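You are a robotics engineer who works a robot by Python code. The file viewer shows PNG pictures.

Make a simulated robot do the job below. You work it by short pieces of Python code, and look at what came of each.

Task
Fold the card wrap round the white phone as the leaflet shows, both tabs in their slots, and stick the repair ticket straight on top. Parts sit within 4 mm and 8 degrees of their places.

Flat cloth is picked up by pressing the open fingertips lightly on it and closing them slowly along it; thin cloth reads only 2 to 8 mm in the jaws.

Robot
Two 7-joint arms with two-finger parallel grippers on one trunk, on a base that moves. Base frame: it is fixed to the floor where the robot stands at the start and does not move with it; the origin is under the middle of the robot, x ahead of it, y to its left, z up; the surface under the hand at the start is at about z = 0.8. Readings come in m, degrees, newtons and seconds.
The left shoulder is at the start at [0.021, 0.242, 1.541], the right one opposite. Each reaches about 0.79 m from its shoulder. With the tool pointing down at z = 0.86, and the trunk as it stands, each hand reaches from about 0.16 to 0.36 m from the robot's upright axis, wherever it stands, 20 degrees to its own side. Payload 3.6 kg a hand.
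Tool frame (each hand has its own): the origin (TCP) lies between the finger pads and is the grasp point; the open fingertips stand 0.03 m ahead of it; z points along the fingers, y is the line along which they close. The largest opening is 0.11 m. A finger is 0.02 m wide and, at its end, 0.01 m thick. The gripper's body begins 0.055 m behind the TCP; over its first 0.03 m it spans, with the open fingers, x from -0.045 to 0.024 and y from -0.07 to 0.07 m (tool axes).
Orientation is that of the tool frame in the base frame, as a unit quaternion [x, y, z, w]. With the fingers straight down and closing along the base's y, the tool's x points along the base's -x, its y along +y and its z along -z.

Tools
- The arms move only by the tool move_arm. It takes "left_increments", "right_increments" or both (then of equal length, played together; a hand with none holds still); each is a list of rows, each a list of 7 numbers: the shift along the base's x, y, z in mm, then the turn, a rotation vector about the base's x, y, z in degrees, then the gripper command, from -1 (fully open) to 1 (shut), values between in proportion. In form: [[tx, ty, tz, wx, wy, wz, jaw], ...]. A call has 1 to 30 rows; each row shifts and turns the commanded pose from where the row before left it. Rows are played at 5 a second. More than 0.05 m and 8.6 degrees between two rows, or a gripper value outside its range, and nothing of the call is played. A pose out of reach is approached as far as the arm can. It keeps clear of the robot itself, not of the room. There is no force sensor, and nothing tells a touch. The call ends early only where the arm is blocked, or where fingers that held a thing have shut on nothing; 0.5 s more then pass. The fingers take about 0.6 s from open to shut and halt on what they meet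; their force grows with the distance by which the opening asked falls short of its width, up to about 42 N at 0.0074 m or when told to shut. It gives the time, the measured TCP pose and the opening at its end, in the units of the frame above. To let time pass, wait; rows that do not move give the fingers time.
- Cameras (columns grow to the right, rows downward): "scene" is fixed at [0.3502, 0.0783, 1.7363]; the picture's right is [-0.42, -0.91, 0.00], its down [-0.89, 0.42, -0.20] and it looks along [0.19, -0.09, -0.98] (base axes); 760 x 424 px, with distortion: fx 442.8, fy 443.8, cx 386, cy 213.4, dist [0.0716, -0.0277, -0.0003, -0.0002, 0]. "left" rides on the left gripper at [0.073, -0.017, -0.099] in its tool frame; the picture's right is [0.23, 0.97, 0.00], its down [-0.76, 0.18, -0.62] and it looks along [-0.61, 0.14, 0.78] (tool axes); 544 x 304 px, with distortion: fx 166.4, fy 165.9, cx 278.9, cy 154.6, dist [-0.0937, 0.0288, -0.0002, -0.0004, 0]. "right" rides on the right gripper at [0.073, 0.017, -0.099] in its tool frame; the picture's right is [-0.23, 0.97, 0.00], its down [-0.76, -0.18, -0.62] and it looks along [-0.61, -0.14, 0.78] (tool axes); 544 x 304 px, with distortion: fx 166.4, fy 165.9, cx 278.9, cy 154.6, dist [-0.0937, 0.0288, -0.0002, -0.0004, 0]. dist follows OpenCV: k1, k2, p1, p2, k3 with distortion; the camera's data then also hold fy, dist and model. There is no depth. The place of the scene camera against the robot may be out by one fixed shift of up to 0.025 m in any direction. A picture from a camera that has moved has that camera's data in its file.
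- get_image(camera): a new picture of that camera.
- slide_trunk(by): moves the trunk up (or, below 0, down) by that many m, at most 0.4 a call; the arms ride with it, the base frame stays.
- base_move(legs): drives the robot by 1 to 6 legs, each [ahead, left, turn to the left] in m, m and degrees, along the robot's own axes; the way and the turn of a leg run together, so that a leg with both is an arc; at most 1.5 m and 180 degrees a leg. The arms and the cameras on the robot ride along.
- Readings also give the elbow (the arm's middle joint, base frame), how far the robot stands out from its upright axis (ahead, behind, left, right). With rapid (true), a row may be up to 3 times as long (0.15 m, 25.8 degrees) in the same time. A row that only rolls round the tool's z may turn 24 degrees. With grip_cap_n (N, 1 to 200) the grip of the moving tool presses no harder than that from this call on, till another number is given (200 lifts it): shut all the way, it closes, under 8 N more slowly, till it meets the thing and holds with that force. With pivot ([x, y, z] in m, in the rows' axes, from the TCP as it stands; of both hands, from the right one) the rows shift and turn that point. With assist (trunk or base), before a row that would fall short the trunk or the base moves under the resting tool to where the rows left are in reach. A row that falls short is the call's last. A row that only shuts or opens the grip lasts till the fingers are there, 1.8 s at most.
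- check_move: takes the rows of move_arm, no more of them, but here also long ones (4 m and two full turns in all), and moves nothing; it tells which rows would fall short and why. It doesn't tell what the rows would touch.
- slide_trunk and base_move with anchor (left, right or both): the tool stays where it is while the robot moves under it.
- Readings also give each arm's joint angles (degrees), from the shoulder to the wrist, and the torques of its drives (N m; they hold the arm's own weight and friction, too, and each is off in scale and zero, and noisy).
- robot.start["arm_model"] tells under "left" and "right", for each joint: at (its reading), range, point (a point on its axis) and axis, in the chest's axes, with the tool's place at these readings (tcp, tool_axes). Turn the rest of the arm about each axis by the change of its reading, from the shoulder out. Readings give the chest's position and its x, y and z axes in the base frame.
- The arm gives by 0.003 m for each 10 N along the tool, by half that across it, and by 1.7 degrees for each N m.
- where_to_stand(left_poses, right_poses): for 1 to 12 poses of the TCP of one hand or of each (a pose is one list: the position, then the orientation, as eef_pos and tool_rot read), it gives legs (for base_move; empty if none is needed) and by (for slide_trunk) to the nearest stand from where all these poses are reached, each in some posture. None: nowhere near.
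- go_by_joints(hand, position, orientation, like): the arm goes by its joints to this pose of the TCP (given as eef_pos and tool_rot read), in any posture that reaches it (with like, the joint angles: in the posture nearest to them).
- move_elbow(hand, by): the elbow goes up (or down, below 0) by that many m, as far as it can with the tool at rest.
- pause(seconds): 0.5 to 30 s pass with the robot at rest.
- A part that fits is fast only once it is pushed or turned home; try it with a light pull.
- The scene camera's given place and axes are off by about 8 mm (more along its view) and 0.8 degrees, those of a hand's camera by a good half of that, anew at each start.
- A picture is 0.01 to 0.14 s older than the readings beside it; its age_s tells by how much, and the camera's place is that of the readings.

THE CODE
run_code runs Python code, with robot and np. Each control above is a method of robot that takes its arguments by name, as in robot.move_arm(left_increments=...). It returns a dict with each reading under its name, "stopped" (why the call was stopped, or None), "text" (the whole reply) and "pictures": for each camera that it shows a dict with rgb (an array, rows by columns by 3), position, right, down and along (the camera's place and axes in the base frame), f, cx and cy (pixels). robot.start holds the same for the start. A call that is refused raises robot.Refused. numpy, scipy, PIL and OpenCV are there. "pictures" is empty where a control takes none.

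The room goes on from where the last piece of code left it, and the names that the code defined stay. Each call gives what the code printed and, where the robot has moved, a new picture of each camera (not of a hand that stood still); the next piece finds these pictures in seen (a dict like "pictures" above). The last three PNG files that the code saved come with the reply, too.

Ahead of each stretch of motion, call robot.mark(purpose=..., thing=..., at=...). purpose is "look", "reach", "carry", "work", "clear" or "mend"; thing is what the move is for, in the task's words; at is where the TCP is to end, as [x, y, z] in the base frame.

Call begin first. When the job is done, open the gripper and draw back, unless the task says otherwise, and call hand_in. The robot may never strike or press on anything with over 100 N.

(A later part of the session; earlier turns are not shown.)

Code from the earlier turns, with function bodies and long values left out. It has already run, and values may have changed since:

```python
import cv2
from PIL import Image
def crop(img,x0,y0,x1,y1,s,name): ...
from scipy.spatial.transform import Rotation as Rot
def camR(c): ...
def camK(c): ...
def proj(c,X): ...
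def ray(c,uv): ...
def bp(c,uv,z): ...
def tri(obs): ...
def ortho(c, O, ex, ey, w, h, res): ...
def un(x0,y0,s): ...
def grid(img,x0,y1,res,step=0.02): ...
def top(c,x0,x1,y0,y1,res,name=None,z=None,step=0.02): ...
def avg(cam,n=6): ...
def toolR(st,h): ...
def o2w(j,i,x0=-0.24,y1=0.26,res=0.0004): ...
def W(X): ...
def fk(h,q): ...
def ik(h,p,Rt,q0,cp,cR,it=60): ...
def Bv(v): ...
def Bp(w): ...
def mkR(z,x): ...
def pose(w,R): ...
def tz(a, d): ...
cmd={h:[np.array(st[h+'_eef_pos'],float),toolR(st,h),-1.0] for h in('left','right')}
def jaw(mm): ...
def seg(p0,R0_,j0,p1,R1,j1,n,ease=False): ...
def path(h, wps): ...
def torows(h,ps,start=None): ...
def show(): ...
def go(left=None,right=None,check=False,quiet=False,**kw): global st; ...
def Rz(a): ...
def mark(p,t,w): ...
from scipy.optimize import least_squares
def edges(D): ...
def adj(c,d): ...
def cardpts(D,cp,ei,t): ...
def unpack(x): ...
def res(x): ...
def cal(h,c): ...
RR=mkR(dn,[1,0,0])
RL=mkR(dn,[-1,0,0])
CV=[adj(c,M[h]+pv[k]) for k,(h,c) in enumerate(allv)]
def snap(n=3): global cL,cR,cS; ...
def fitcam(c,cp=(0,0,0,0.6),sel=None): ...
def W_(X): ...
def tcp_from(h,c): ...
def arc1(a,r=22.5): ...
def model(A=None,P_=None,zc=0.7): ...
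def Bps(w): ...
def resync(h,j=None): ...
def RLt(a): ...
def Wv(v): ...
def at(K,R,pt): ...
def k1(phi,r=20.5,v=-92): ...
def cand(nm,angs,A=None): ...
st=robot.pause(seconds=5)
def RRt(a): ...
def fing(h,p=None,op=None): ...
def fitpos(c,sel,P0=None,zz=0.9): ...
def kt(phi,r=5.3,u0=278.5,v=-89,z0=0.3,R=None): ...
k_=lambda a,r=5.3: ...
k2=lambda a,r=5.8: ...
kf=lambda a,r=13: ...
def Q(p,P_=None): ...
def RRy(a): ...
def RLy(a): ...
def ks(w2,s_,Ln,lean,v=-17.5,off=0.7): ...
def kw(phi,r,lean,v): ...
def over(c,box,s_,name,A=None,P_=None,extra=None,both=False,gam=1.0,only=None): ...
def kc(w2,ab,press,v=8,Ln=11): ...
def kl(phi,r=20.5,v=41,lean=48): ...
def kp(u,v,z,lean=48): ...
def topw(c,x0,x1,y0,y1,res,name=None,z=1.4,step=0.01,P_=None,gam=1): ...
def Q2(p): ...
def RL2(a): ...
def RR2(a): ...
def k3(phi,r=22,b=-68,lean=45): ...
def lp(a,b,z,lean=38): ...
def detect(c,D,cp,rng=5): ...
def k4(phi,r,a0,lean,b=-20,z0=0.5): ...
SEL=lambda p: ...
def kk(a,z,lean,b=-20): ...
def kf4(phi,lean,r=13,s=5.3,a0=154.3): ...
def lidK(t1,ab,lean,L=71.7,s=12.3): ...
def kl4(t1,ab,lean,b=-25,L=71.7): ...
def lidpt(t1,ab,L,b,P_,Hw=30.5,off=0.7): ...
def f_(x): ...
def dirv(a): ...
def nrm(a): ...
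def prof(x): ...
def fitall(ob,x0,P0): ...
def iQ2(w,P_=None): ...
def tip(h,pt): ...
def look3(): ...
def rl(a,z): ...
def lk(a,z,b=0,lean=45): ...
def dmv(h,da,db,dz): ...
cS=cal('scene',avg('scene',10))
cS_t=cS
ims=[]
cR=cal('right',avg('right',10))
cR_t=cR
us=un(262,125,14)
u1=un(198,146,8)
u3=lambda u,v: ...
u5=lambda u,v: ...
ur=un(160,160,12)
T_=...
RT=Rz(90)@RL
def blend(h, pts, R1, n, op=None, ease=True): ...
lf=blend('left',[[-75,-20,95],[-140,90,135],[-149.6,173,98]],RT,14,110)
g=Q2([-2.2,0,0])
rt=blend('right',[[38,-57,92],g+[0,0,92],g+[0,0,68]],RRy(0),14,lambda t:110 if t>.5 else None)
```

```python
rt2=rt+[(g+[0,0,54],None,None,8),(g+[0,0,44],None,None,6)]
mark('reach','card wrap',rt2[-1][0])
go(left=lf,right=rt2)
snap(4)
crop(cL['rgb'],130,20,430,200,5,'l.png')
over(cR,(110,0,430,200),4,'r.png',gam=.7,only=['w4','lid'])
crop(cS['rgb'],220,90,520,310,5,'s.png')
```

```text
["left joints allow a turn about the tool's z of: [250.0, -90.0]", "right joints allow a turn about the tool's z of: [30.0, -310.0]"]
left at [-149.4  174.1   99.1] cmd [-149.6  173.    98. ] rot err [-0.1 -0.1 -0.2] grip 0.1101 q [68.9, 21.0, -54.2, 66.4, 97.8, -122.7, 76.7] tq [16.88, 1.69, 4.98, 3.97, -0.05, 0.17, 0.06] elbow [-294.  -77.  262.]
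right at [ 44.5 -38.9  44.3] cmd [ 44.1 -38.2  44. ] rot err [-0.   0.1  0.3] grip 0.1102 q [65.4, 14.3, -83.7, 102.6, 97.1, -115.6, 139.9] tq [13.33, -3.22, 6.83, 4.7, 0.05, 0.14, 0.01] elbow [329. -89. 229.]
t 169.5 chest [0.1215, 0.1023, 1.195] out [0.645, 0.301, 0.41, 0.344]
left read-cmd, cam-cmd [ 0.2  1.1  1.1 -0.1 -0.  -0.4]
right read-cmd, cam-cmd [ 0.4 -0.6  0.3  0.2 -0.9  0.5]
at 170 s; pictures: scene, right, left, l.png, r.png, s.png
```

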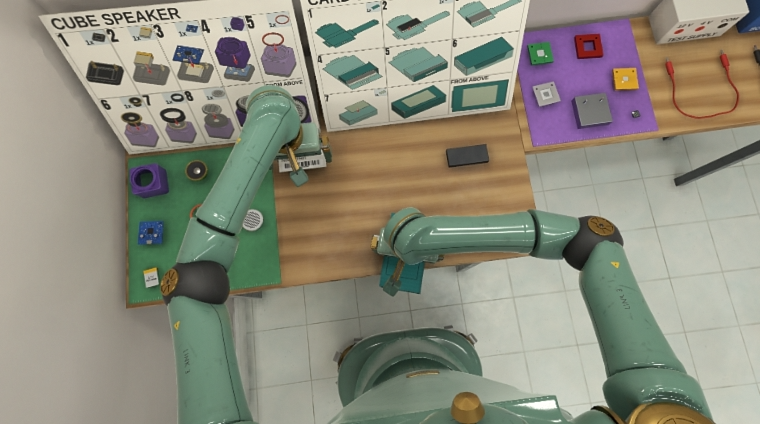

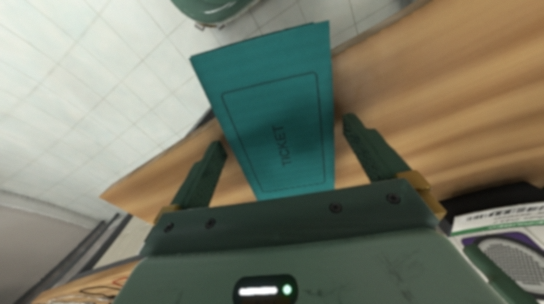

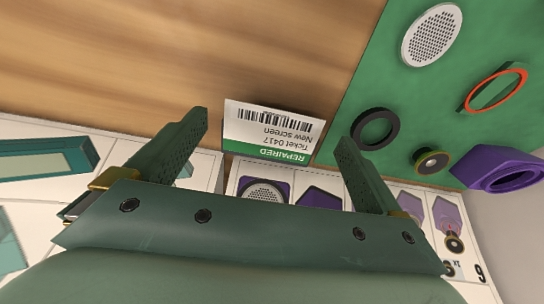

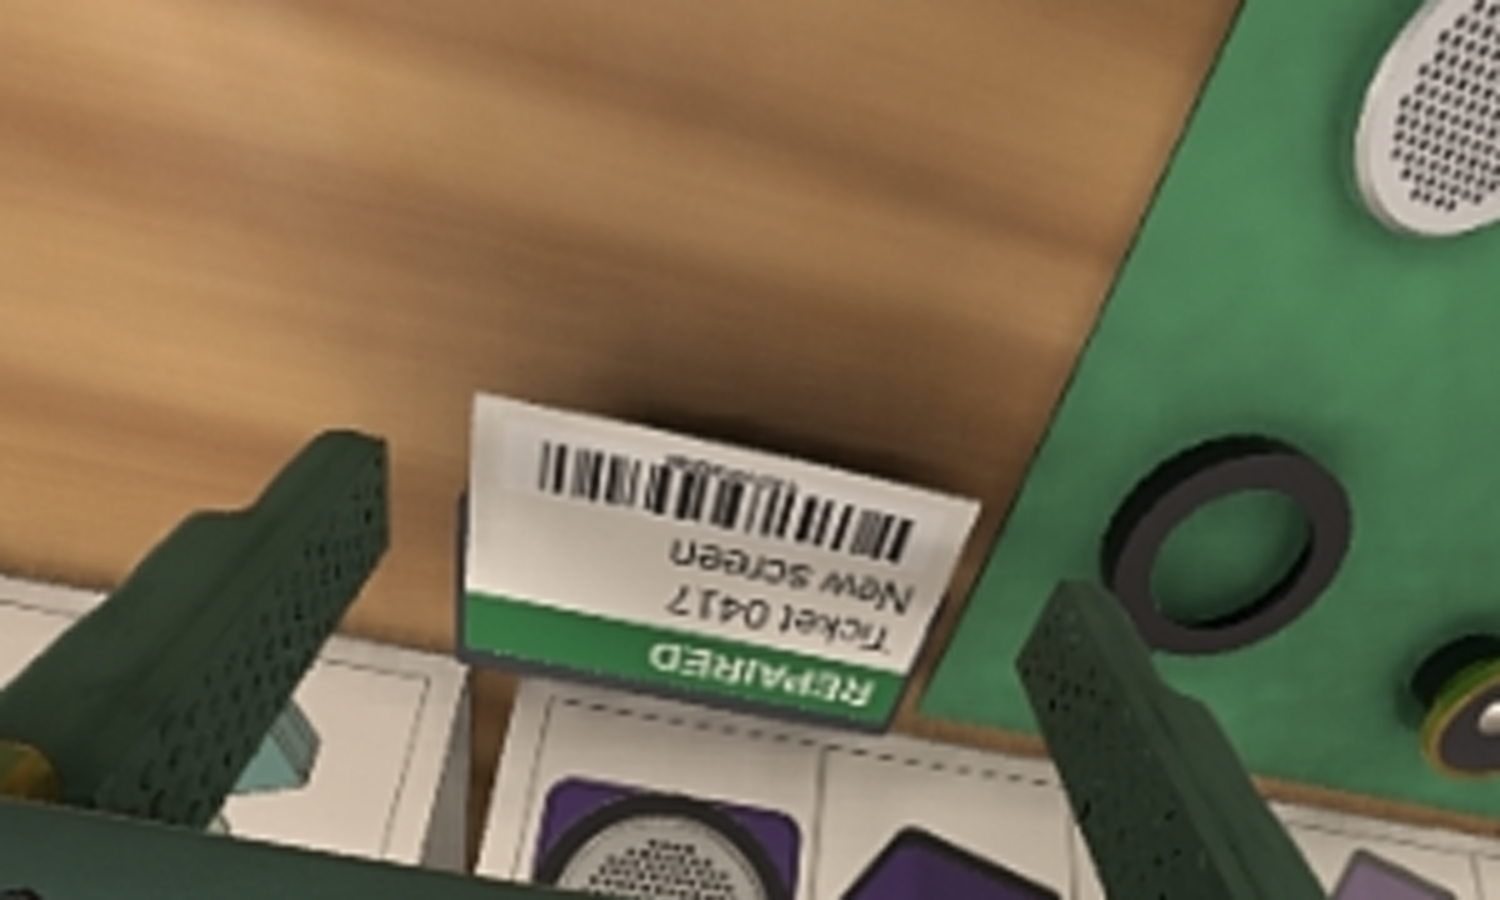

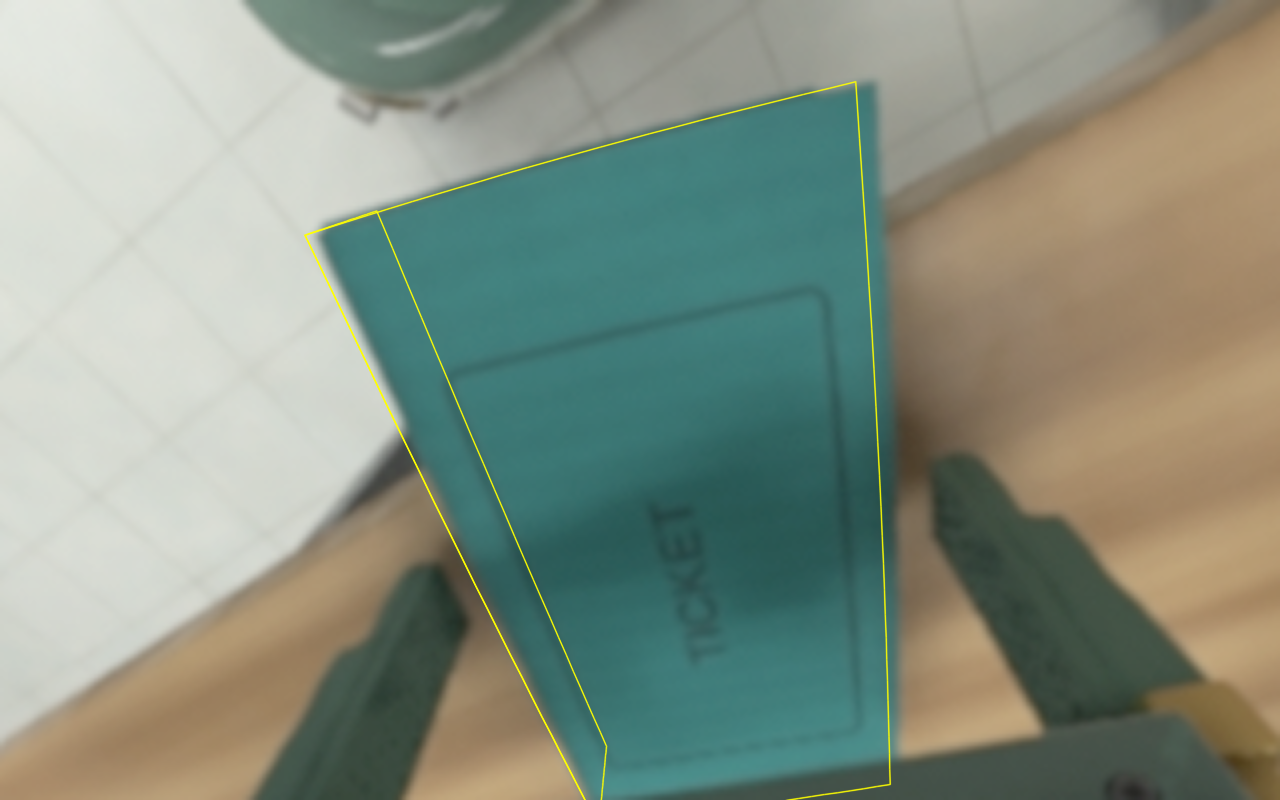

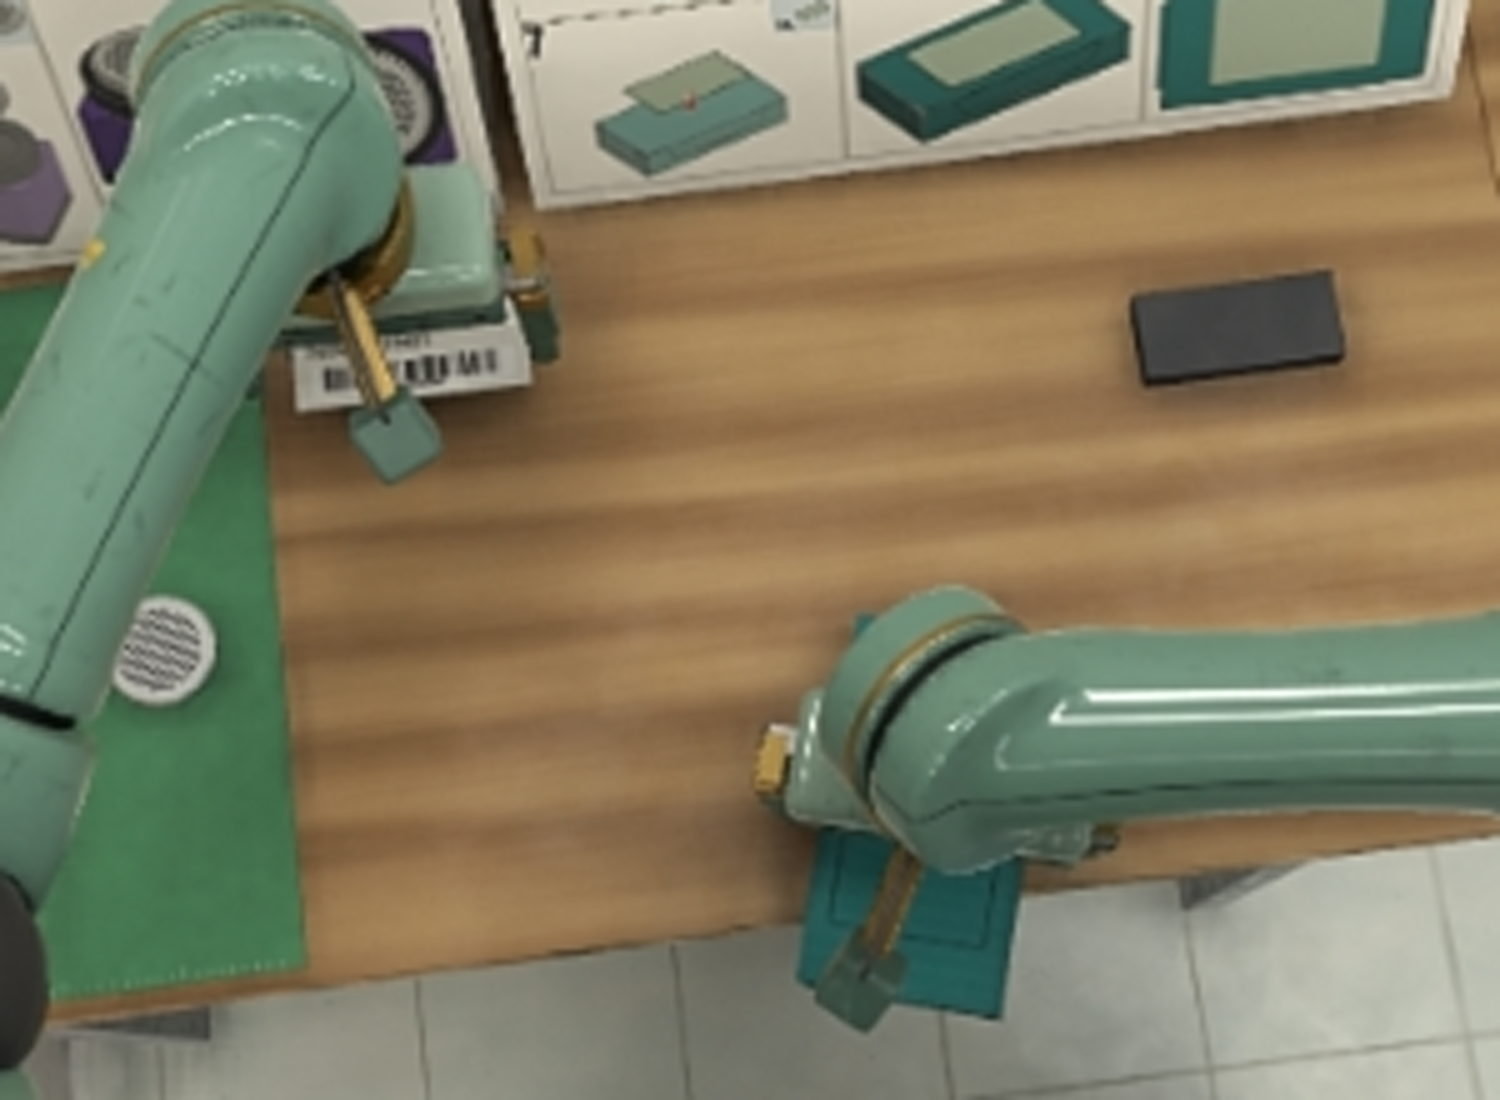

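```python
cL_t=cL
mark('reach','card wrap',W(cmd['right'][0]))
go(right=[(Q2([-2.8,0,44]),None,70,5),(None,None,0,5)],grip_cap_n=8)
print(st['right_grip_width'])
if 0.078<st['right_grip_width']<0.092:
    rt=blend('right',[[25,-15,44.3],[0,-2.5,44.2]],RR,20)
    mark('carry','card wrap',rt[-1][0])
    go(right=rt)
    POS=[0,0,0]
snap(3)
over(cR,(110,0,430,200),4,'r.png',gam=.7,only=['w4','lid'])
ul=un(130,20,5);u5=un(384,20,7)
ob=[(cS_t,us(908,586),50,-30),(CV[1],u1(305,208),50,-30),(CV[3],u3(275,772),50,-30),(cR_t,ur(503,328),50,-30),(CV[5],u5(119,795),50,-30),(cL_t,ul(476,391),50,-30),
(cS_t,us(243,664),-50,-30),(CV[1],u1(554,305),-50,-30),(CV[3],u3(582,827),-50,-30),(CV[5],u5(588,190),-50,-30),(cL_t,ul(982,503),-50,-30),
(cS_t,us(862,205),50,30),(CV[5],u5(359,852),50,30),(cL_t,ul(466,650),50,30),(cS_t,us(213,286),-50,30),(cL_t,ul(882,724),-50,30)]
def f_(x): return np.concatenate([(proj(c,Bp(Rz(x[3])@[a*x[4],b*x[5],0]+x[:3]))[0]-uv) for c,uv,a,b in ob])
r_=least_squares(f_,[-150,195,35,0,1,1]);print(r_.x,np.round(r_.fun,1));TK=r_.x
for z in(34,35.5,37):print(z,[np.round(W(bp(cL_t,ul(*p),.8+z/1000)[0]),1)[:2] for p in[(476,391),(982,503),(466,650),(882,724),(459,492),(941,612)]])
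```

```text
["right joints allow a turn about the tool's z of: [30.0, -310.0]"]
left at [-149.4  174.    98.9] cmd [-149.6  173.    98. ] rot err [-0.2 -0.1 -0.2] grip 0.1101 q [68.8, 21.0, -54.2, 66.4, 97.8, -122.7, 76.7] tq [17.25, 1.28, 4.97, 3.81, -0.06, 0.16, 0.08] elbow [-294.  -77.  262.]
right at [ 43.4 -38.   44.6] cmd [ 43.5 -38.1  44. ] rot err [-0.1  0.1  0.3] grip 0.0866 q [65.6, 14.2, -83.7, 102.4, 97.4, -115.6, 139.9] tq [12.39, -3.29, 5.81, 4.32, 0.33, 0.22, -0.04] elbow [329. -86. 229.]
t 171.7 chest [0.1214, 0.1023, 1.195] out [0.645, 0.301, 0.41, 0.344]
0.0866
["right joints allow a turn about the tool's z of: [140.0, -200.0]"]
left at [-149.4  173.9   99.1] cmd [-149.6  173.    98. ] rot err [-0.1 -0.1 -0.2] grip 0.1101 q [68.8, 21.0, -54.2, 66.4, 97.7, -122.7, 76.6] tq [17.29, 1.42, 4.97, 3.85, -0.06, 0.17, 0.07] elbow [-294.  -77.  262.]
right at [-0.1 -1.8 45. ] cmd [ 0.  -2.5 44.2] rot err [-0.1 -0.2  0. ] grip 0.0866 q [63.6, 4.3, -77.8, 87.7, 95.4, -118.8, 27.5] tq [14.14, -4.68, 6.11, 4.05, 0.19, 0.1, -0.04] elbow [275. -88. 220.]
t 176.1 chest [0.1212, 0.1023, 1.1952] out [0.645, 0.301, 0.41, 0.305]
left read-cmd, cam-cmd [ 0.2  0.9  1.1 -0.1 -0.2 -0.3]
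right read-cmd, cam-cmd [-0.1  0.7  0.8  1.2 -0.7 -0.7]
[-149.4935  197.6323   35.8024   -0.0694    1.0036    1.0276] [-0.2 -0.8 -0.1  0.6  0.2  0.8 -0.8  0.4 -0.2 -0.7 -0.2 -0.9  0.4 -0.8 -0.2  0.5 -0.7  0.5  0.4 -0.3 -0.  -1.1  0.2 -0.6  0.7 -0.3 -0.1 -0.9  0.2 -1.   0.2
 -0.7]
34 [array([-99.2, 168.3]), array([-201. ,  168.7]), array([-99. , 231.1]), array([-200.6,  231.1]), array([-96.6, 190.3]), array([-202.5,  196.1])]
35.5 [array([-99.5, 167.7]), array([-200.3,  168.1]), array([-99.3, 229.9]), array([-199.9,  229.9]), array([-96.9, 189.5]), array([-201.9,  195.2])]
37 [array([-99.9, 167. ]), array([-199.7,  167.5]), array([-99.7, 228.6]), array([-199.3,  228.7]), array([-97.3, 188.7]), array([-201.2,  194.3])]
at 176 s; pictures: scene, right, r.png
```

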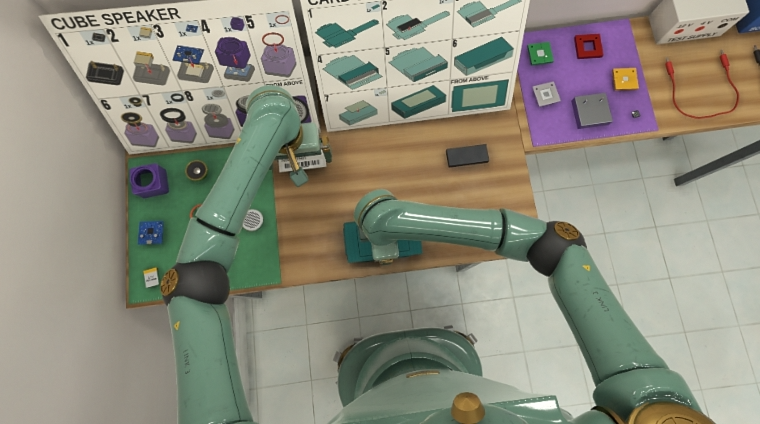

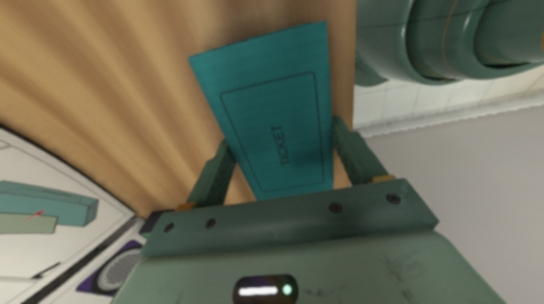

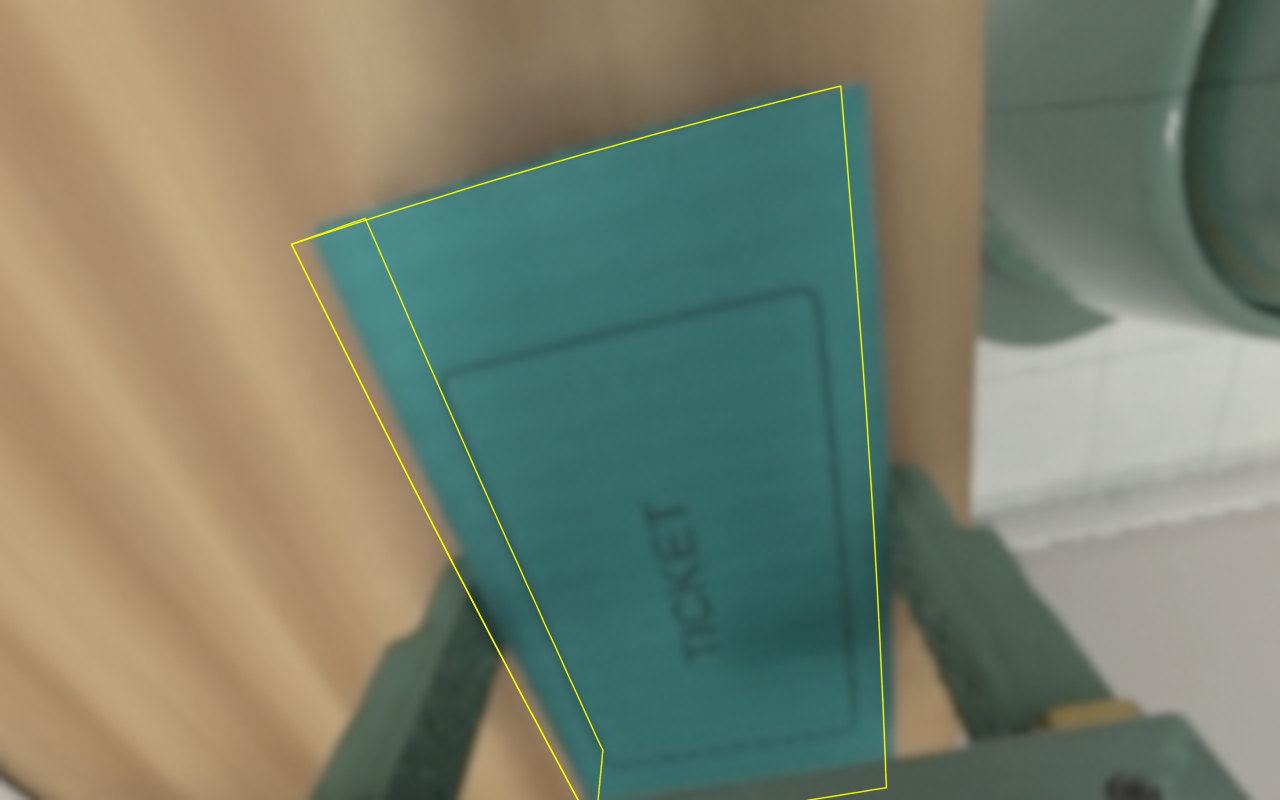

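```python
rt=[(None,None,104,5),([0,-2.5,54],None,None,12),([4,-2.5,68],None,None,16)]
sv=list(cmd['right']);cmd['right']=[Bp([4,-2.5,68]),RR,jaw(104)]
rt+=blend('right',[[20,-3,100],[130,-5,85],[185,-5,62]],RRt(30),8,None);cmd['right']=sv
lf=[([-149.7,175.5,80],None,None,7),([-149.7,176.3,68],None,None,4),([-149.7,176.3,59.5],None,None,2)]
go(left=lf,right=rt,check=True)
mark('reach','repair ticket',lf[-1][0])
go(left=lf,right=rt,grip_cap_n=6)
snap(4)
tk=lambda x=TK:{'tk':np.array([Rz(x[3])@[a,b,0]+x[:3] for a,b in[(-50,-30),(50,-30),(50,30),(-50,30)]])}
over(cL,(150,70,410,210),5,'l.png',only=[],extra={**tk(),**fing('left')},both=True,gam=.7)
over(cR,(200,100,330,210),8,'r.png',gam=.6,only=['w4','lid','w3','f4','w2'],both=True)
```

```text
12 every row is in reach
["left joints allow a turn about the tool's z of: [240.0, -100.0]", "right joints allow a turn about the tool's z of: [190.0, -160.0]"]
left at [-150.2  176.5   61. ] cmd [-149.7  176.3   59.5] rot err [-0.2 -0.1 -0.2] grip 0.1101 q [66.3, 18.9, -54.2, 61.1, 91.0, -115.7, 69.9] tq [17.23, 0.87, 4.66, 3.92, -0.07, 0.21, 0.1] elbow [-284.  -80.  250.]
right at [185.5  -5.5  61.7] cmd [185.  -5.  62.] rot err [-0.2 -0.   0.2] grip 0.1036 q [39.0, 43.9, -46.4, 112.3, 99.8, -91.8, -14.8] tq [11.6, 3.67, 6.07, 5.2, 0.45, 0.3, 0.09] elbow [ 482. -211.  194.]
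t 179.0 chest [0.1214, 0.1022, 1.1946] out [0.652, 0.301, 0.399, 0.52]
left read-cmd, cam-cmd [-0.5  0.2  1.5 -0.6 -1.1  1.1]
right read-cmd, cam-cmd [ 0.5 -0.5 -0.3  0.5 -0.8 -0.8]
at 179 s; pictures: scene, right, left, l.png, r.png
```

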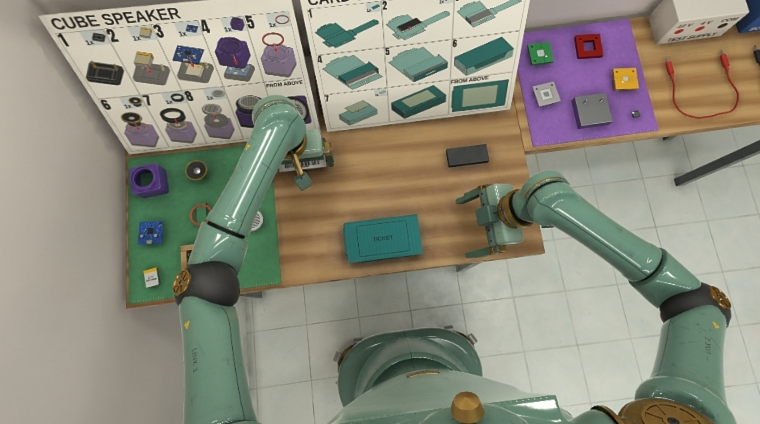

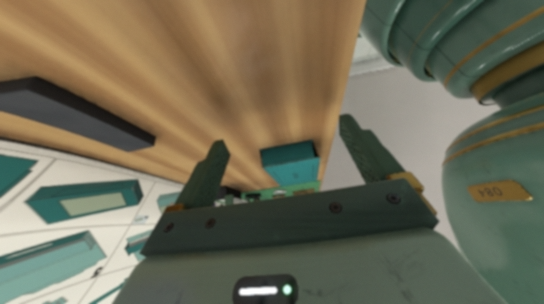

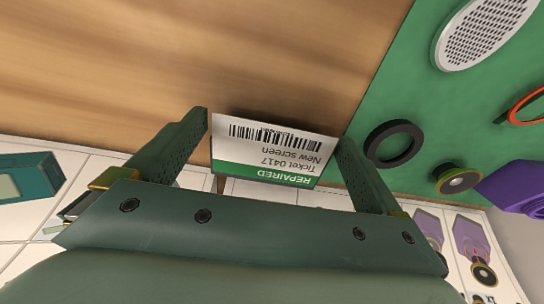

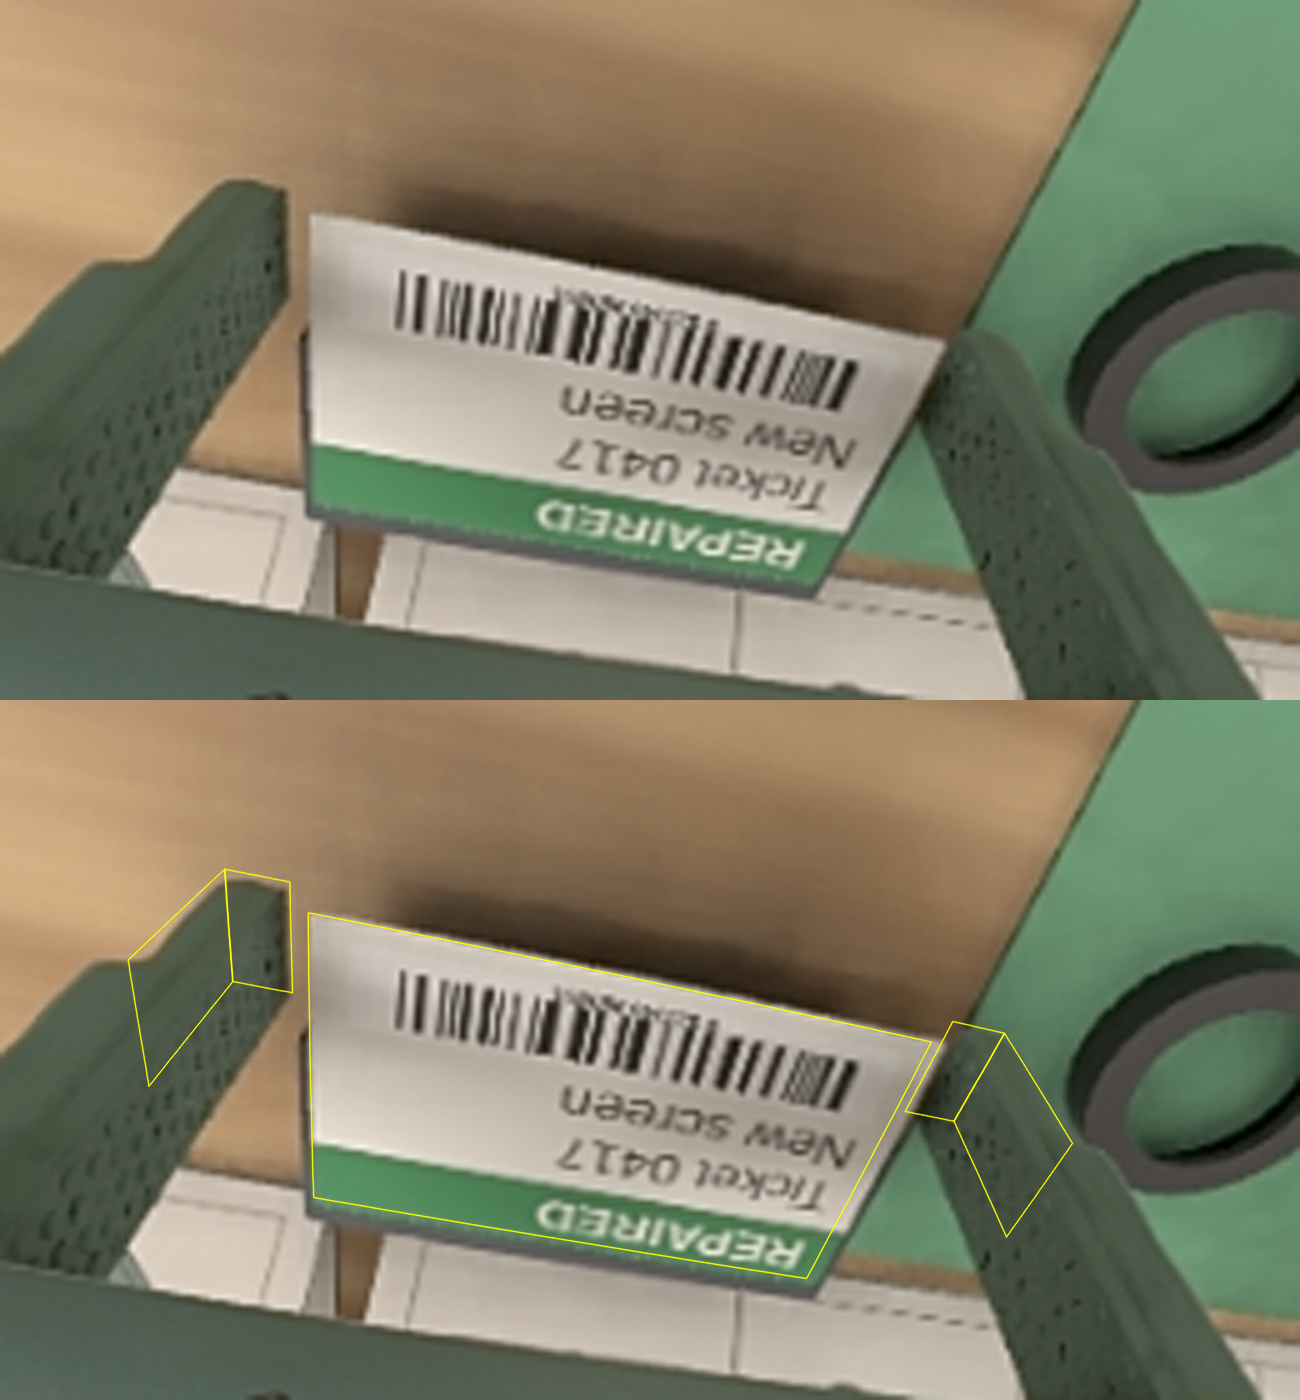

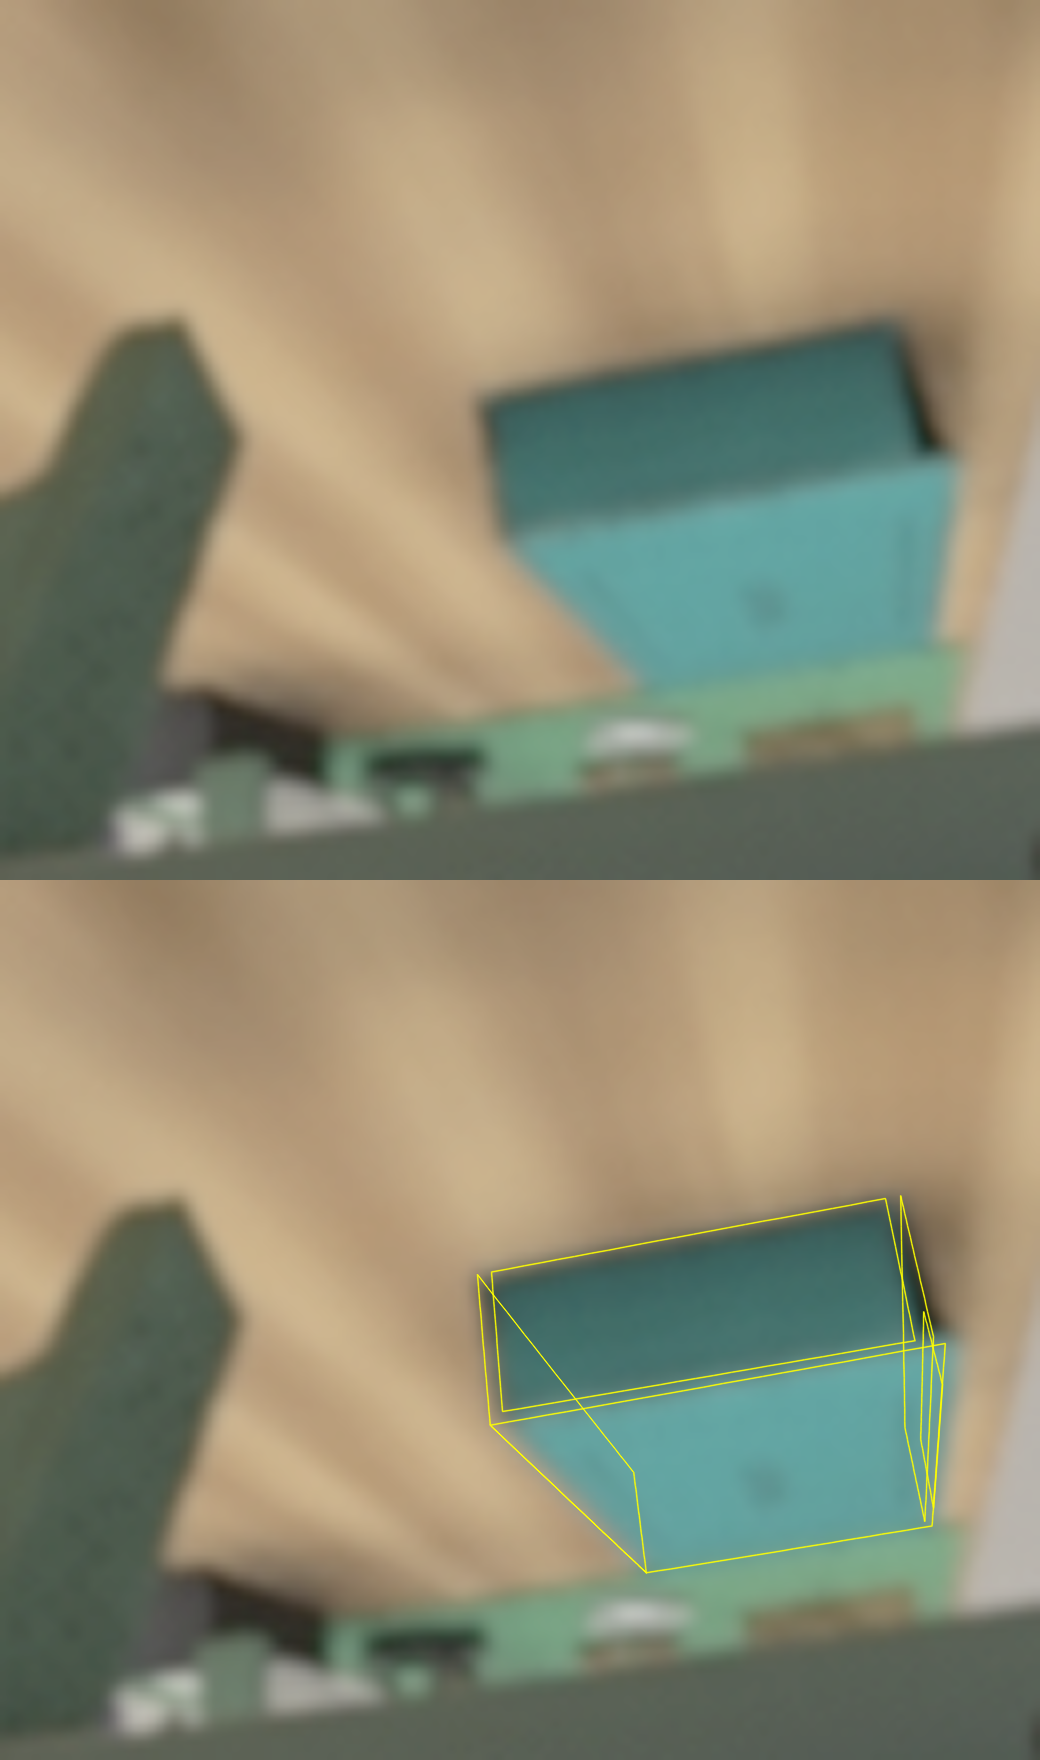

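```python
go(left=[(None,None,94,5),(None,None,94,5),(None,None,94,5)],grip_cap_n=6)
snap(4)
over(cL,(150,70,410,210),5,'l.png',only=[],extra={**tk(),**fing('left')},both=True,gam=.7)
cS=cal('scene',avg('scene',10))
topw(cS,-100,100,-70,70,0.15,'s.png',z=30.5)
```

```text
["left joints allow a turn about the tool's z of: [240.0, -100.0]"]
left at [-150.4  176.3   60.5] cmd [-149.7  176.3   59.5] rot err [-0.3 -0.1 -0.2] grip 0.0997 q [66.4, 18.8, -54.2, 60.9, 91.1, -115.7, 69.7] tq [18.44, 1.03, 5.06, 4.16, -0.19, 0.33, 0.16] elbow [-281.  -81.  249.]
right at [185.5  -5.5  61.9] cmd [185.  -5.  62.] rot err [-0.2 -0.   0.1] grip 0.1036 q [39.1, 43.9, -46.4, 112.3, 99.8, -91.8, -14.7] tq [10.88, 2.97, 6.03, 5.07, 0.38, 0.4, 0.02] elbow [ 482. -211.  194.]
t 180.3 chest [0.1213, 0.1023, 1.1946] out [0.652, 0.301, 0.398, 0.52]
left read-cmd, cam-cmd [-0.7  0.   1.  -0.4 -0.4 -1.3]
right read-cmd, cam-cmd [ 0.5 -0.5 -0.1  0.5 -0.6 -0.6]
at 180 s; pictures: scene, left, l.png, s.png
```

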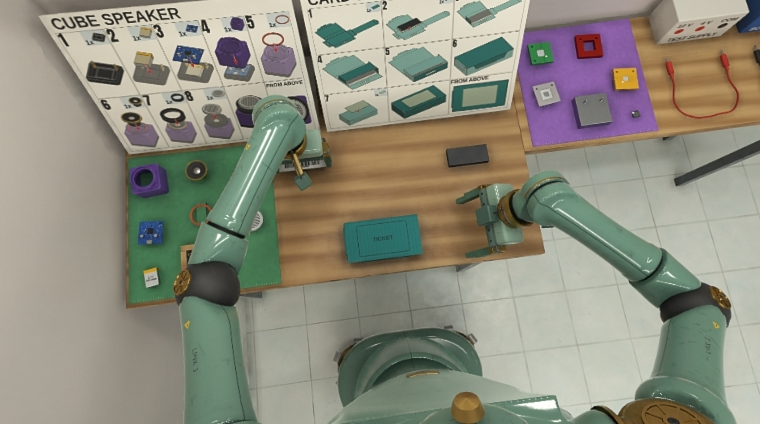

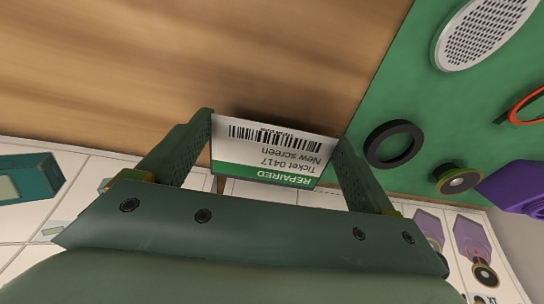

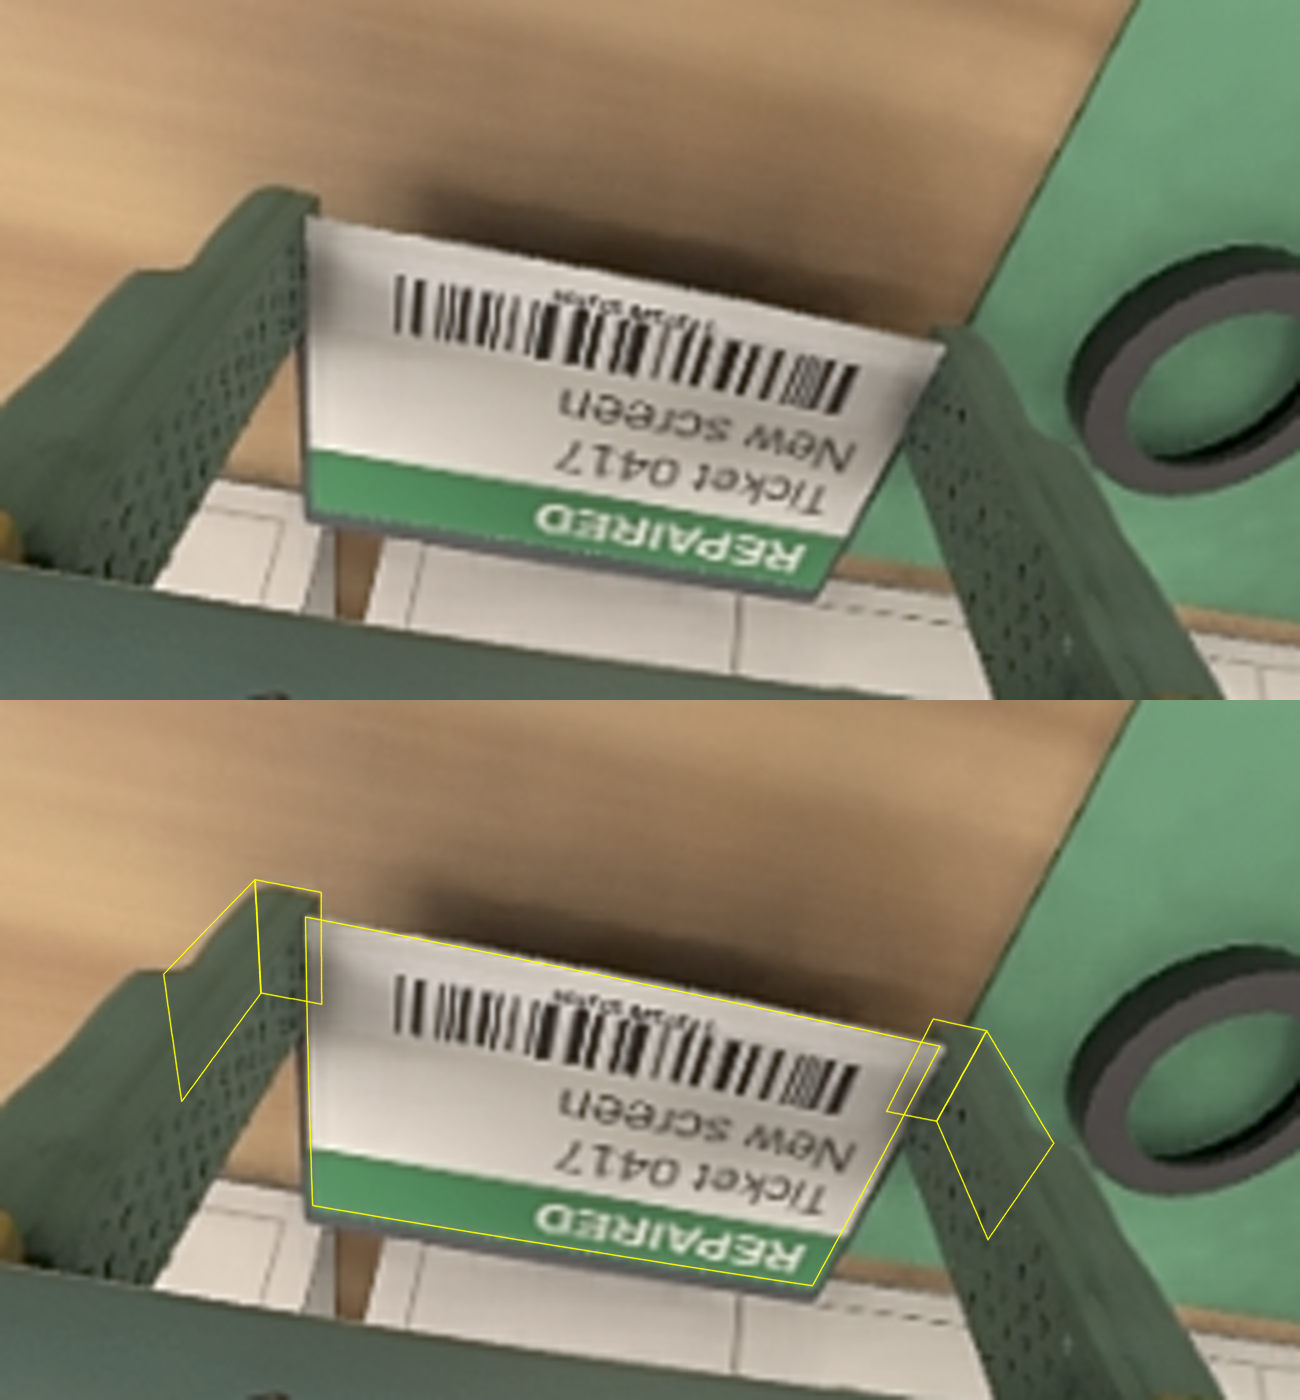

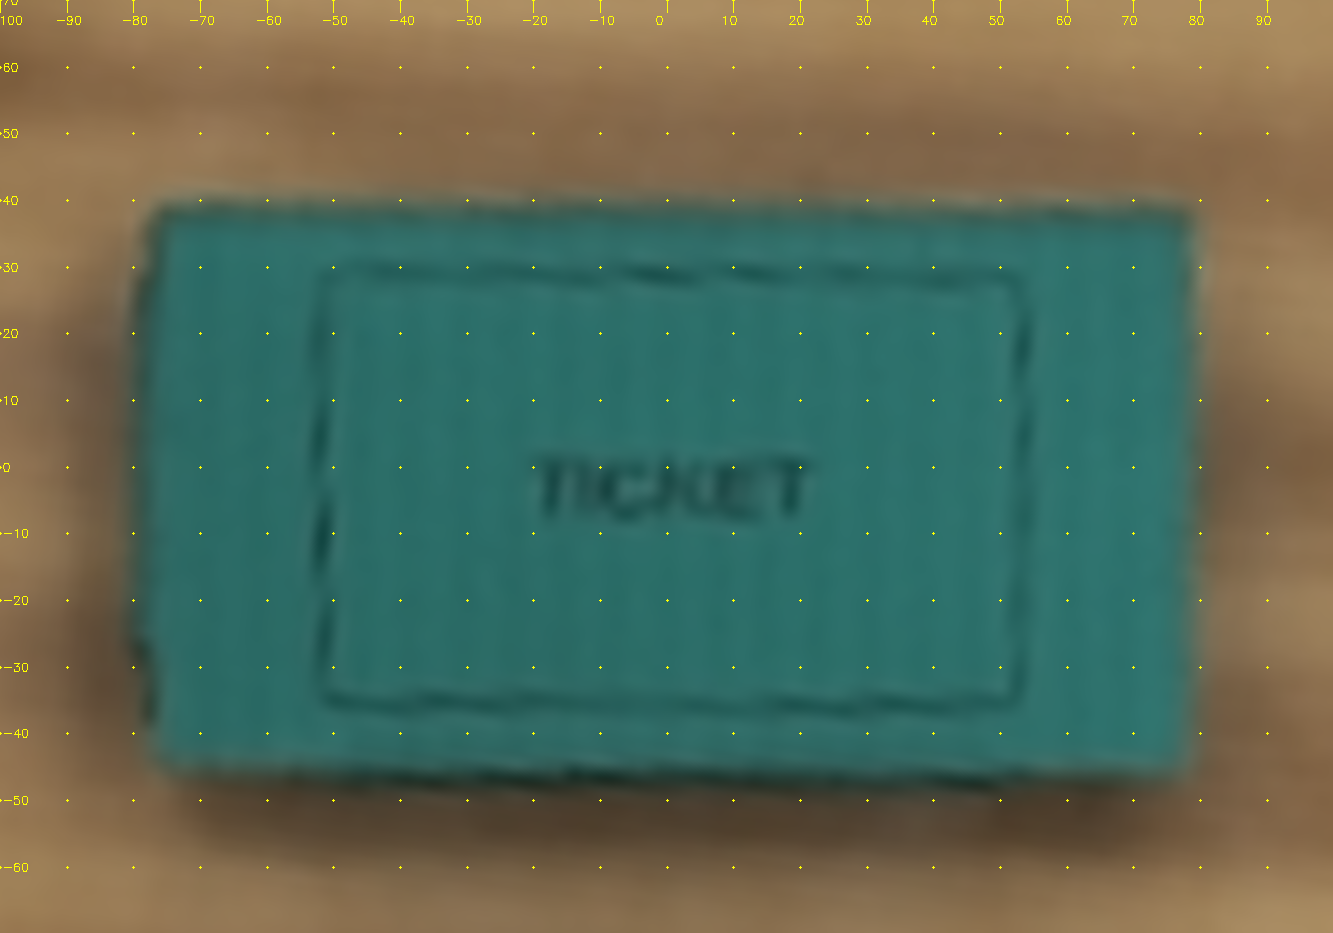

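```python
cL_g=cL
mark('carry','repair ticket',[0.9,-24.5,62])
go(left=[([-149.7,176.3,62.5],None,None,1.5),([-149.7,175.5,72],None,None,3.5)])
snap(4)
dz=W(cmd['left'][0])-[-149.7,176.3,59.5]
over(cL,(150,70,410,210),5,'l.png',only=[],extra={'tk':tk()['tk']+dz,**fing('left')},both=True,gam=.7)
over(cR,(190,170,270,220),12,'r.png',gam=.6,only=[],extra={'tk':tk()['tk']+dz},both=True)
```

```text
["left joints allow a turn about the tool's z of: [240.0, -100.0]"]
left at [-150.3  175.3   72.2] cmd [-149.7  175.5   72. ] rot err [-0.3 -0.3 -0.1] grip 0.0939 q [67.1, 19.6, -54.2, 62.9, 93.2, -118.2, 72.2] tq [16.59, 1.35, 4.72, 3.71, -0.06, 0.15, 0.01] elbow [-284.  -78.  253.]
right at [185.5  -5.5  61.8] cmd [185.  -5.  62.] rot err [-0.2 -0.   0.1] grip 0.1036 q [39.1, 43.9, -46.4, 112.3, 99.8, -91.8, -14.7] tq [11.32, 3.39, 6.07, 5.12, 0.36, 0.42, -0.01] elbow [ 482. -211.  194.]
t 181.8 chest [0.1213, 0.1022, 1.1946] out [0.65, 0.301, 0.403, 0.52]
left read-cmd, cam-cmd [-0.6 -0.2  0.2  0.4 -0.8 -0.5]
right read-cmd, cam-cmd [ 0.5 -0.5 -0.2  0.6 -0.6 -0.7]
at 182 s; pictures: scene, left, l.png, r.png
```

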